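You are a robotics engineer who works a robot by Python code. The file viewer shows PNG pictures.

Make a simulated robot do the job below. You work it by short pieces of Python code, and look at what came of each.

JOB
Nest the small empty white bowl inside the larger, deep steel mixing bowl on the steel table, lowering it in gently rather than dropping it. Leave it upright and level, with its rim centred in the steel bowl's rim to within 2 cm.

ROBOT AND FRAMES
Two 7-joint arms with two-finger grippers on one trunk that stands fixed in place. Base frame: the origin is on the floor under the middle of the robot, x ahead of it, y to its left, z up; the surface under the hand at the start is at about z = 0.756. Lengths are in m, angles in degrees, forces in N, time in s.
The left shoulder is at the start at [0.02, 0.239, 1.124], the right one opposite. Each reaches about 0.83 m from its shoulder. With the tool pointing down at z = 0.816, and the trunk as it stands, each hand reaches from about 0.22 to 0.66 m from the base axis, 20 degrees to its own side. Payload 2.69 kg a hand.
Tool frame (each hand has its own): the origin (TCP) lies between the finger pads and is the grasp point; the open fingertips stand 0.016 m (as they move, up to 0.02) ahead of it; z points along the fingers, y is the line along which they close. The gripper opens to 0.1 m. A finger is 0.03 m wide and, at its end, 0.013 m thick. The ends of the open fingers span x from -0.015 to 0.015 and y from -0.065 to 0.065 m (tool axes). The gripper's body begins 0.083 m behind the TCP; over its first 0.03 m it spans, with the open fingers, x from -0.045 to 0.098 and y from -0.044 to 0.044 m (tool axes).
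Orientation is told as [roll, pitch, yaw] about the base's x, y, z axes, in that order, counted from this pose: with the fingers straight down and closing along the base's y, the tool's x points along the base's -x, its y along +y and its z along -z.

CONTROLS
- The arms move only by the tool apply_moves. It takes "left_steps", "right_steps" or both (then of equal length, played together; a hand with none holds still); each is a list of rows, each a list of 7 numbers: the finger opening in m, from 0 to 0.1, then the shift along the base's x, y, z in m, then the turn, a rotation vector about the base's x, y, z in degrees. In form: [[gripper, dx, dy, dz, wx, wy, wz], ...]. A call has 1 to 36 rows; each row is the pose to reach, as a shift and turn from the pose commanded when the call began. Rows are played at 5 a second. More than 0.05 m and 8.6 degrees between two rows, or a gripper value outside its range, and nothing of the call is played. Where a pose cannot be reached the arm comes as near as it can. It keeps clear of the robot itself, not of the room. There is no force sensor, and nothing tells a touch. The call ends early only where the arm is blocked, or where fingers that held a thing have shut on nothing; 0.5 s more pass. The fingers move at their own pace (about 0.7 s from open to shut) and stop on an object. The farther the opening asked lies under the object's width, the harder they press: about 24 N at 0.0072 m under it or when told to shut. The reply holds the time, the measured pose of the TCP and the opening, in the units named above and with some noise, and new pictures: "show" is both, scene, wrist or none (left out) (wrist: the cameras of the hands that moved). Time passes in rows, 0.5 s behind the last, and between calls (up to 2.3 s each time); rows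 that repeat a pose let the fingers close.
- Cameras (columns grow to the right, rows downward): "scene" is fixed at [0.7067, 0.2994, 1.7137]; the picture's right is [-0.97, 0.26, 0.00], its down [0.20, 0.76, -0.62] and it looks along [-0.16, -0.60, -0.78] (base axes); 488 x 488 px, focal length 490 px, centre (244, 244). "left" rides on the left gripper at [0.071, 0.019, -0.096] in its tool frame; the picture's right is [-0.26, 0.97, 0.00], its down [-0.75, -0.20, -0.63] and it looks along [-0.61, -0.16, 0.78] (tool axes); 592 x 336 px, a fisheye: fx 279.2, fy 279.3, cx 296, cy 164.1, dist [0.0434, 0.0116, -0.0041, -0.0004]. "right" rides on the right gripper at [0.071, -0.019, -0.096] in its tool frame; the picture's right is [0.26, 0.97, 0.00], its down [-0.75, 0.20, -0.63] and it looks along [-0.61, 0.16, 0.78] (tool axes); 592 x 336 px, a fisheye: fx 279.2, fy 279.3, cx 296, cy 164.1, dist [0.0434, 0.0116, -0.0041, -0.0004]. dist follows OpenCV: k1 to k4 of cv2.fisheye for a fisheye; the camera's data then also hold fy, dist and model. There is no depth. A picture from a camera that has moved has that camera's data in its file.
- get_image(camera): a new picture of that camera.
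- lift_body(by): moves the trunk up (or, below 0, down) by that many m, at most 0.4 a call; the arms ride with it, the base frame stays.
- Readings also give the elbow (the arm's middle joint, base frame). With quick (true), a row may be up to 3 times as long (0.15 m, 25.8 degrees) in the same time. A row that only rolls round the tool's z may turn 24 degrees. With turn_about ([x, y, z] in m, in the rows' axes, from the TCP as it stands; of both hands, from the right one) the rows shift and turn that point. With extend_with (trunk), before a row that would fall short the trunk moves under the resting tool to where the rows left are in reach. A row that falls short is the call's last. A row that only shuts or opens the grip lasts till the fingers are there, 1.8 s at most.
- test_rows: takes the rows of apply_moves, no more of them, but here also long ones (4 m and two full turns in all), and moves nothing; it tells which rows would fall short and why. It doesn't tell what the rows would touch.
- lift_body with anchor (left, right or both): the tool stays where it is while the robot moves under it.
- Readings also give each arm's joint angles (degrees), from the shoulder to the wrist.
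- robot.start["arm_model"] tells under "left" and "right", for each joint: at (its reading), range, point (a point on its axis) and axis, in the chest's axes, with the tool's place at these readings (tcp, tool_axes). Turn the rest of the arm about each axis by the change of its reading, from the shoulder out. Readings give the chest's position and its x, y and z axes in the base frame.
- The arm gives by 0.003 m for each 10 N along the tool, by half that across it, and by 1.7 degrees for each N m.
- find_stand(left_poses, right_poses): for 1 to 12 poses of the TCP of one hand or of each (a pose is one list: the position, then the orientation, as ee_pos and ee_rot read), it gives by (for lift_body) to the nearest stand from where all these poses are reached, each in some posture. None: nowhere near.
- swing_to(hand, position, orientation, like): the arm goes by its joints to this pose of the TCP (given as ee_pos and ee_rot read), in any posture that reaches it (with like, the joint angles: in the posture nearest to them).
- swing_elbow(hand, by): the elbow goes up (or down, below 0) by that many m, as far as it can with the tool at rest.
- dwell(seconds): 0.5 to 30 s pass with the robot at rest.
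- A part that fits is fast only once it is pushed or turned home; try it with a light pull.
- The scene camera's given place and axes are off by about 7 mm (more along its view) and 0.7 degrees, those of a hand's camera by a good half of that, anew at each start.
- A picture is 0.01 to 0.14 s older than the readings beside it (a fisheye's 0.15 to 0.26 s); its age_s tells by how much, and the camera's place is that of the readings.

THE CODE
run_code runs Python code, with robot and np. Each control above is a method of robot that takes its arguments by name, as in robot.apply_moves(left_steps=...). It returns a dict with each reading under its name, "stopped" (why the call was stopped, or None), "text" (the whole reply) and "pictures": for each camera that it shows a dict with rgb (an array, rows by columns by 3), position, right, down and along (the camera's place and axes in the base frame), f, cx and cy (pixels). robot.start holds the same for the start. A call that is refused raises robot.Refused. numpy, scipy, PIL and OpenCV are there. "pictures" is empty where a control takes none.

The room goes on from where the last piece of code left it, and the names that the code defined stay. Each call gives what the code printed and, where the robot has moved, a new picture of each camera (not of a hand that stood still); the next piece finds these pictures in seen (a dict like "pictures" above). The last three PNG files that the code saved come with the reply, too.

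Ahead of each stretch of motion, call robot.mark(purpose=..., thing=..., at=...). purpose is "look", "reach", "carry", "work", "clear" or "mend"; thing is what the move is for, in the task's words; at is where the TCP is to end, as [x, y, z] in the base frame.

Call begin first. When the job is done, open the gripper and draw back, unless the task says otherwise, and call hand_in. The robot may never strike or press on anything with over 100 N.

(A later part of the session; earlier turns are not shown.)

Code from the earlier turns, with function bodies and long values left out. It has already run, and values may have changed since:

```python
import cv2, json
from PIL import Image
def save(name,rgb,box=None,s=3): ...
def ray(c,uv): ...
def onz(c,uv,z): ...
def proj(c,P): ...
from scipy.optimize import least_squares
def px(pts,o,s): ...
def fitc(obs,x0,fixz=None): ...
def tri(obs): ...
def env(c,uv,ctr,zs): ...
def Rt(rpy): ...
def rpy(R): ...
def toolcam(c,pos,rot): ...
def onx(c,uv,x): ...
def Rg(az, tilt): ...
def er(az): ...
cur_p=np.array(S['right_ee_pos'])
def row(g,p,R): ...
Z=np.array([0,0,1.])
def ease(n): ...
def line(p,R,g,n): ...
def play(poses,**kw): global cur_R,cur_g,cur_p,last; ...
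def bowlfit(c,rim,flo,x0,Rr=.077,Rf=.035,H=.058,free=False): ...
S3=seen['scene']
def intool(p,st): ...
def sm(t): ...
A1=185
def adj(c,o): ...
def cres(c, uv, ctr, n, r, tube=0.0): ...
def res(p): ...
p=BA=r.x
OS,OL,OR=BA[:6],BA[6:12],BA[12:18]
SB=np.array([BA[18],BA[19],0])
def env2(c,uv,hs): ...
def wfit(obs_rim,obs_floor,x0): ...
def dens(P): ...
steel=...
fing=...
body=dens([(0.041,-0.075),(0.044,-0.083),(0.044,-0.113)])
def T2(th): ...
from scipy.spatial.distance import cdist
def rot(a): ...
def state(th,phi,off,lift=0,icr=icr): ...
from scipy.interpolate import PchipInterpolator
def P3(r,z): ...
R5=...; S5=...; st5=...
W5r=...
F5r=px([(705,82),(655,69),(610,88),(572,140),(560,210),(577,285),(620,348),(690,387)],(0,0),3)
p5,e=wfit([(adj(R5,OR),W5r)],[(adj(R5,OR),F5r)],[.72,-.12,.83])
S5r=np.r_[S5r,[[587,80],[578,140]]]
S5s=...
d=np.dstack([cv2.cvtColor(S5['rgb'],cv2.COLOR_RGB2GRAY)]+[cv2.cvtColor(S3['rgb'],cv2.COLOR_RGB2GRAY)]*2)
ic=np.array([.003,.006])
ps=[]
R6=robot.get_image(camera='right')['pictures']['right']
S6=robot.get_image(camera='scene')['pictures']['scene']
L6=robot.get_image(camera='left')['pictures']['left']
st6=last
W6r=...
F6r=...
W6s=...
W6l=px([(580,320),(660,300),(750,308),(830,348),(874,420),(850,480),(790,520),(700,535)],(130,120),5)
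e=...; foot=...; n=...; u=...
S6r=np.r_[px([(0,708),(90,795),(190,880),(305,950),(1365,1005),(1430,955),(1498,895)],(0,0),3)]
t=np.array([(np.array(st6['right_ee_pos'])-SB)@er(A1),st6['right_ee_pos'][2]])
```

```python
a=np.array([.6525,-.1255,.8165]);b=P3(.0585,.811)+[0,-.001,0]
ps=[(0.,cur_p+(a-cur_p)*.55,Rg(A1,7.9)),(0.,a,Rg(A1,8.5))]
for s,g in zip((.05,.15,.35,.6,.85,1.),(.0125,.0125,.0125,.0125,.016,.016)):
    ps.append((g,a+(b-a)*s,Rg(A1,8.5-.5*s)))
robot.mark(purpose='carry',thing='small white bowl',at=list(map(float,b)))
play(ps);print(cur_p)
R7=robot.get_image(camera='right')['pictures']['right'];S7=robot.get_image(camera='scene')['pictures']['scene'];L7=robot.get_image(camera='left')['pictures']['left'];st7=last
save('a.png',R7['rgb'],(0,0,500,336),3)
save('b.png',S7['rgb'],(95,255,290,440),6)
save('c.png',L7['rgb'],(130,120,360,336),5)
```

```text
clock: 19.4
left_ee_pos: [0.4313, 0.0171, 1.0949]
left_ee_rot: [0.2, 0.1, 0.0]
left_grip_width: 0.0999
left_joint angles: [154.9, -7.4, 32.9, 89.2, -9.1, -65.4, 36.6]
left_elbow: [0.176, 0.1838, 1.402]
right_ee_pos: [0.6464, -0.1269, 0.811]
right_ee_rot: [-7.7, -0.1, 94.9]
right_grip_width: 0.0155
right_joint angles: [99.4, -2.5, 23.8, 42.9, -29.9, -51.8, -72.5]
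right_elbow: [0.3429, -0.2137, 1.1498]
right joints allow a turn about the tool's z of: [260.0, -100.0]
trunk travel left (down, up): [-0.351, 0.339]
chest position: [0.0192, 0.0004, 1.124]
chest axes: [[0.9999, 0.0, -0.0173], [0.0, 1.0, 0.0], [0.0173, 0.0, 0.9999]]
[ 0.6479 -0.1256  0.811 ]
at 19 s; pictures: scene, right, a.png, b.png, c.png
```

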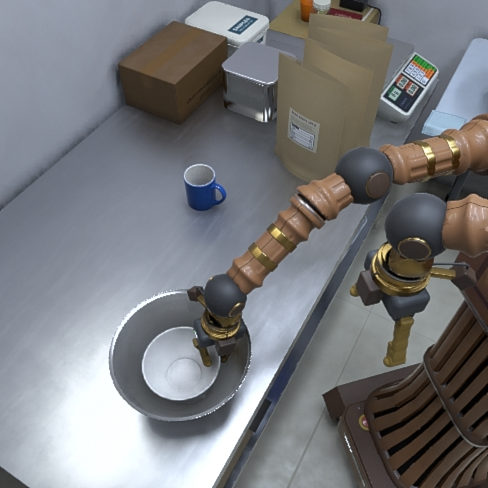

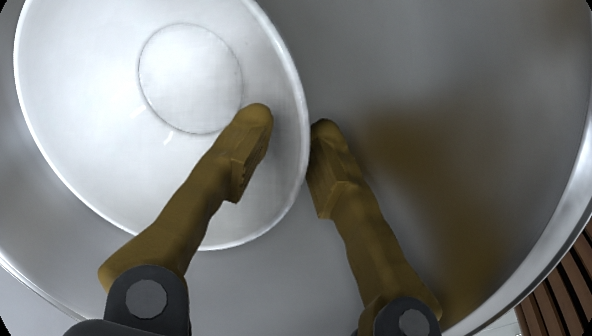

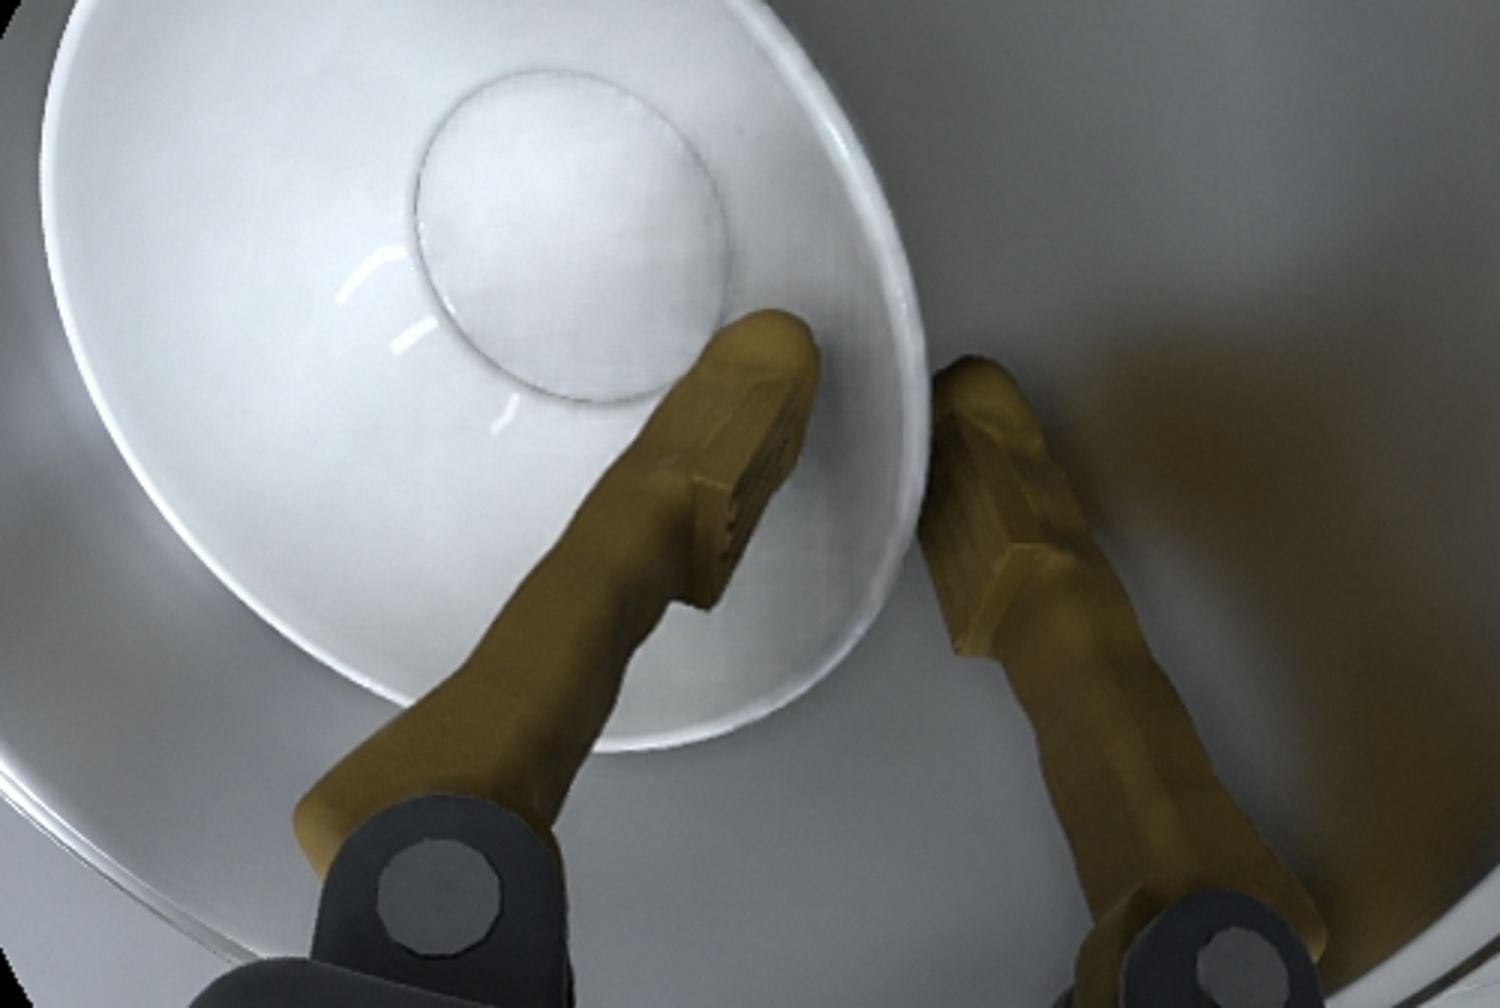

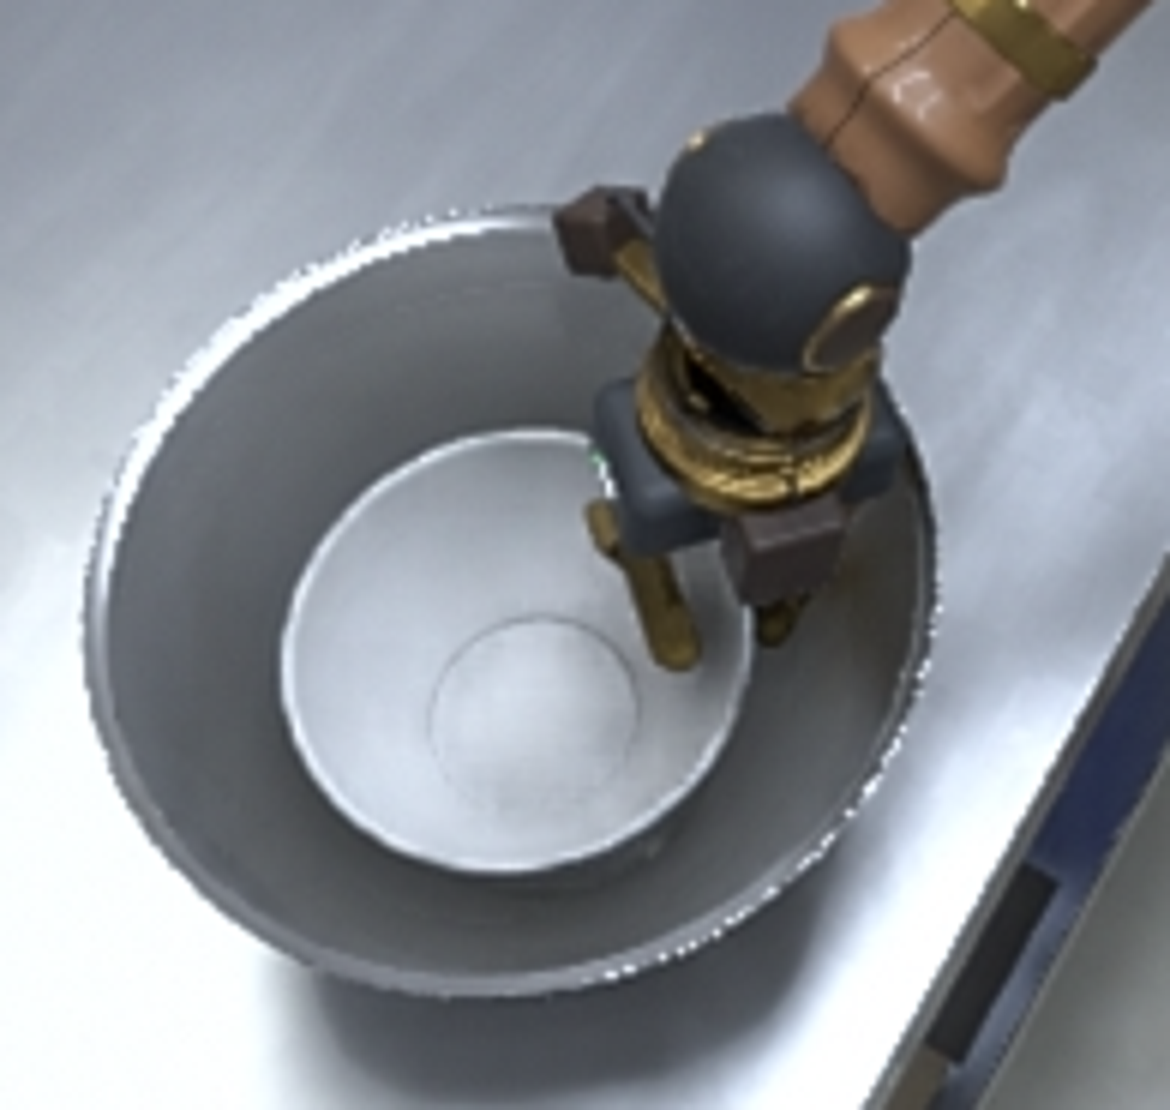

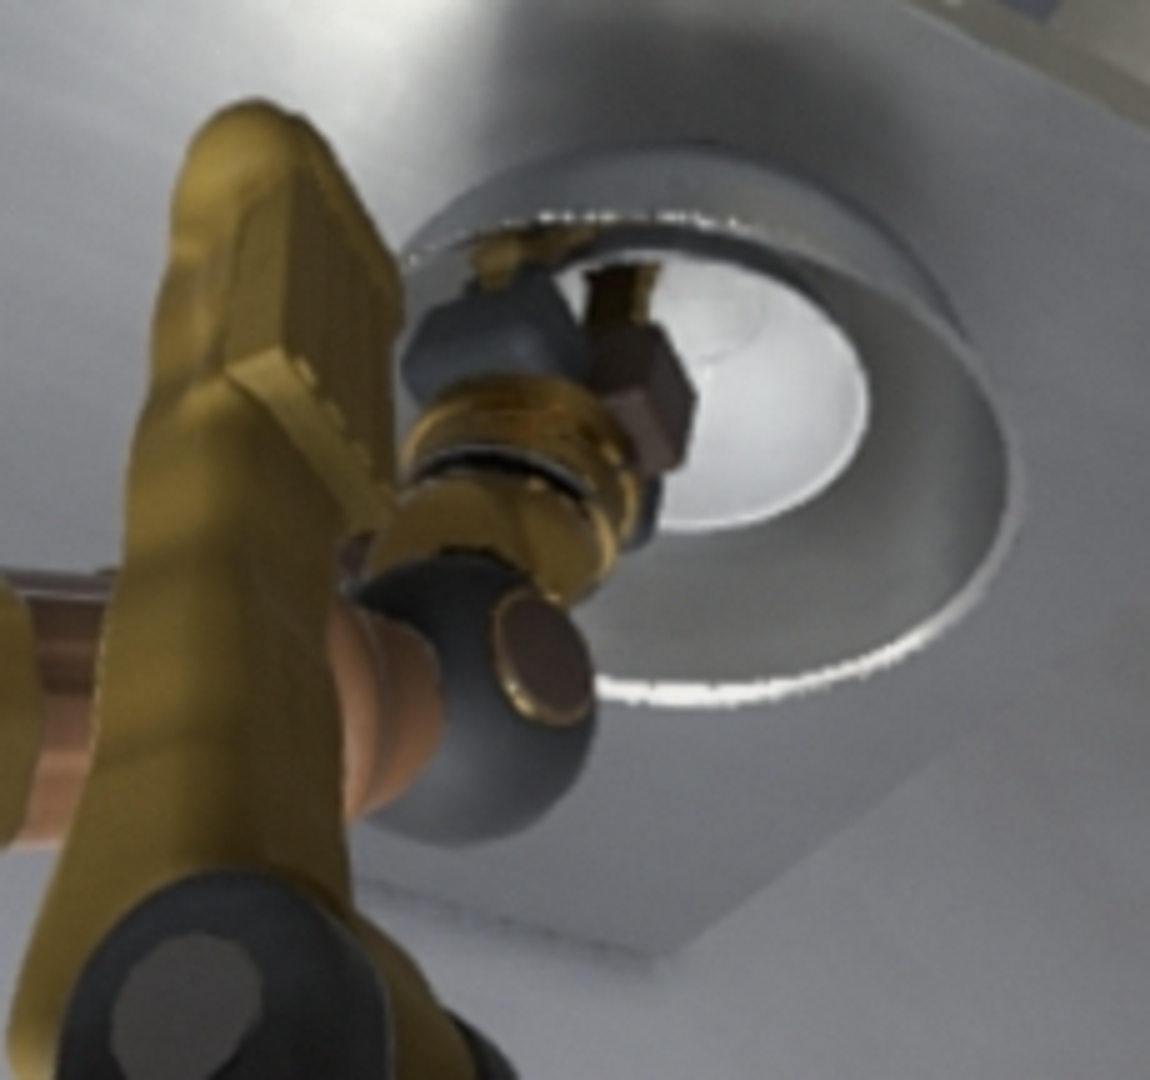

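```python
W7r=px([(75,2),(48,90),(40,190),(55,300),(90,400),(142,495),(222,590),(320,662),(400,705),(640,752),(730,733),(810,690),(880,615),(922,510),(931,400),(915,290),(880,185),(830,88),(765,2)],(0,0),3)
F7r=px([(416,210),(435,135),(485,84),(545,68),(620,88),(690,150),(728,250),(660,392),(600,404),(530,388),(465,340),(428,280)],(0,0),3)
W7s=px([(280,665),(300,580),(360,495),(440,443),(520,426),(585,430),(752,640),(730,730),(675,805),(600,855),(505,875),(400,850),(320,785)],(95,255),6)
W7l=px([(570,265),(660,250),(750,265),(830,315),(869,400),(845,470),(785,515),(695,532)],(130,120),5)
p7,e=wfit([(adj(R7,OR),W7r),(adj(S7,OS),W7s),(adj(L7,OL),W7l)],[(adj(R7,OR),F7r)],[.72,-.12,.83]);print(p7,p7[:3]-SB,e,intool(p7,st7),np.degrees(np.arctan(p7[3:5])))
```

```text
[ 0.7108 -0.1199  0.8258 -0.002  -0.0025] [ 0.0047 -0.0004  0.8258] 0.5668343670379433 (array([-0.0015, -0.0662, -0.006 ]), array([ 0.0006, -0.1318, -0.9913])) [-0.1129 -0.1446]
at 19 s; pictures: none, as the robot has not moved
```

```python
def Q(r,z): return P3(r-.001,z)+[0,-.001,0]
end=np.array([.55,-.21,1.0])
k=[0,2,4,6,9,11,16]
fp=PchipInterpolator(k,np.array([cur_p,Q(.0605,.812),Q(.063,.822),Q(.066,.85),Q(.068,.92),Q(.08,.965)+[0,-.008,0],end]))
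fg=PchipInterpolator(k,[.016,.026,.031,.034,.04,.06,.1]);ft=PchipInterpolator(k,[8,7.5,7,7.5,8,8,8])
ps=[(min(.1,float(fg(i))),fp(i),Rg(A1,float(ft(i)))) for i in list(range(1,15))+[14.9,15.6,16]]
tr=robot.test_rows(right_steps=[row(*q) for q in ps])['text'];print(tr)
if 'every row' in tr:
    robot.mark(purpose='clear',thing='small white bowl',at=list(map(float,end)))
    play(ps)
    S8=robot.get_image(camera='scene')['pictures']['scene'];L8=robot.get_image(camera='left')['pictures']['left']
    def overlay(name,c,box,s):
        im=np.array(Image.fromarray(c['rgb']).crop(box).resize(((box[2]-box[0])*s,(box[3]-box[1])*s),Image.BICUBIC))
        for ctr,r_,col in((p7[:3],BA[27],(255,0,0)),(BA[18:21],BA[21],(0,200,0))):
            for q in proj(c,[ctr+r_*er(a) for a in range(0,360,10)]): cv2.circle(im,tuple(int(v) for v in (q+.5-box[:2])*s),3,col,-1)
        Image.fromarray(im).save(name)
    overlay('b.png',adj(S8,OS),(95,255,290,440),5);overlay('c.png',adj(L8,OL),(180,130,350,280),5)
```

```text
every row is in reach
clock: 23.3
left_ee_pos: [0.4313, 0.017, 1.0949]
left_ee_rot: [0.2, 0.1, 0.0]
left_grip_width: 0.0999
left_joint angles: [154.9, -7.4, 32.9, 89.2, -9.1, -65.4, 36.6]
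left_elbow: [0.176, 0.1838, 1.402]
right_ee_pos: [0.5473, -0.2114, 1.0005]
right_ee_rot: [-8.1, -0.3, 95.1]
right_grip_width: 0.0975
right_joint angles: [138.9, 14.9, 21.9, 88.1, -33.1, -50.6, -69.0]
right_elbow: [0.2439, -0.31, 1.3441]
right joints allow a turn about the tool's z of: [200.0, -120.0]
trunk travel left (down, up): [-0.351, 0.339]
chest position: [0.0191, 0.0003, 1.1241]
chest axes: [[0.9999, 0.0, -0.0173], [0.0, 1.0, 0.0001], [0.0173, -0.0001, 0.9999]]
at 23 s; pictures: scene, right, b.png, c.png
```

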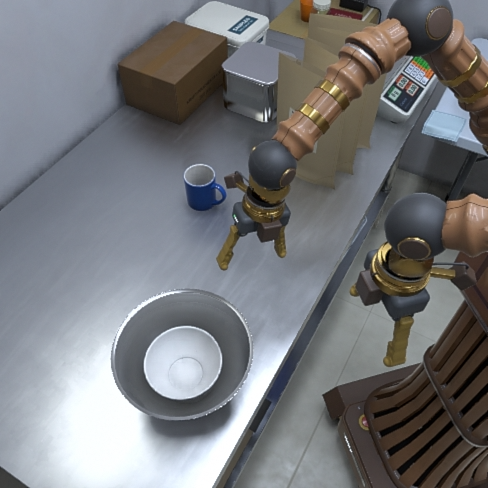

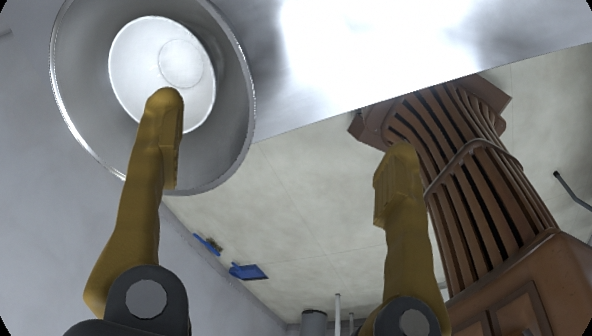

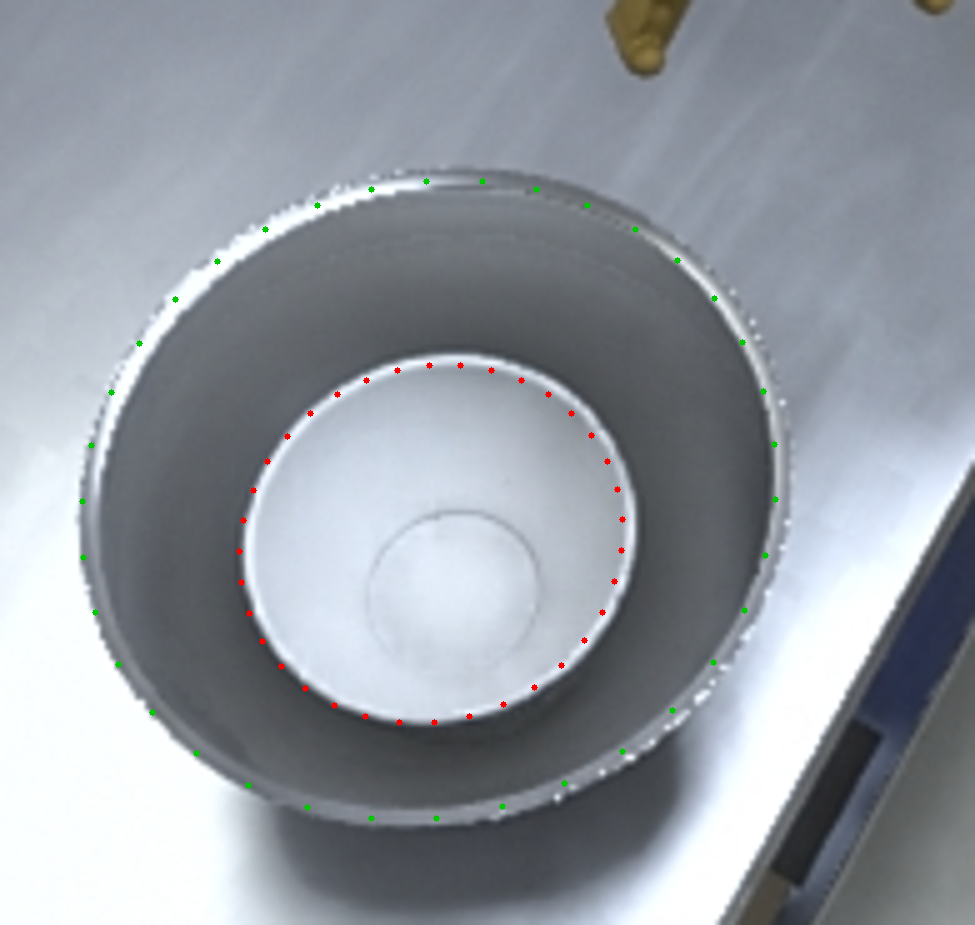

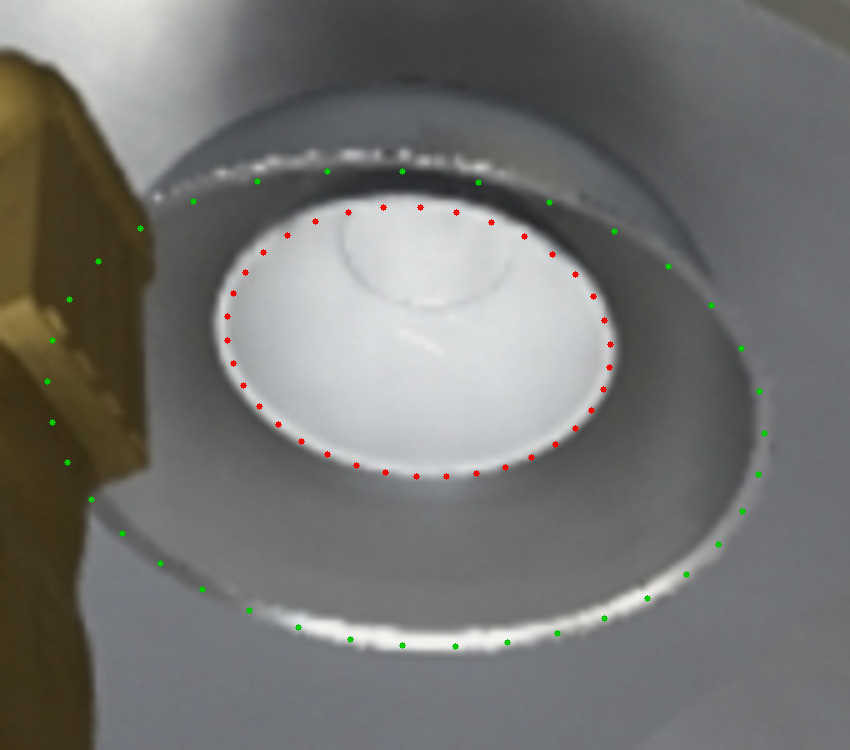

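```python
W8s=px([(242,555),(258,478),(305,410),(375,366),(455,351),(535,372),(605,430),(636,520),(620,600),(575,665),(505,712),(425,726),(340,703),(272,645)],(95,255),5)
W8l=px([(213,325),(240,260),(310,210),(400,194),(500,215),(580,268),(618,350),(595,415),(530,462),(435,481),(330,460),(250,405)],(180,130),5)
S8s=px([(78,530),(110,392),(190,272),(320,195),(460,168),(590,192),(700,260),(770,365),(792,480),(762,615),(690,720),(572,795),(415,829),(282,805),(172,735),(98,630)],(95,255),5)
S8l=px([(155,192),(240,163),(365,148),(490,158),(600,200),(705,272),(760,360),(773,435),(742,525),(670,592),(560,637),(450,653),(345,640),(240,608),(150,560)],(180,130),5)
p8,e=wfit([(adj(S8,OS),W8s),(adj(L8,OL),W8l)],[],[.71,-.12,.83])
s8=least_squares(lambda p:np.r_[cres(adj(S8,OS),S8s,p,Z,BA[21],BA[35]),cres(adj(L8,OL),S8l,p,Z,BA[21],BA[35])],[.706,-.12,.878]).x
print('white',p8[:3],'tilt',np.degrees(np.hypot(*p8[3:5])),'steel',s8,'offset',np.linalg.norm(p8[:2]-s8[:2]),'steel moved',s8-BA[18:21])
```

```text
white [ 0.7071 -0.1199  0.8279] tilt 0.9419617510565923 steel [ 0.7029 -0.1193  0.8773] offset 0.00429782423772906 steel moved [-0.0032  0.0002 -0.0008]
at 23 s; pictures: none, as the robot has not moved
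```

Request:
hand_in()

```text
Handed in.
```

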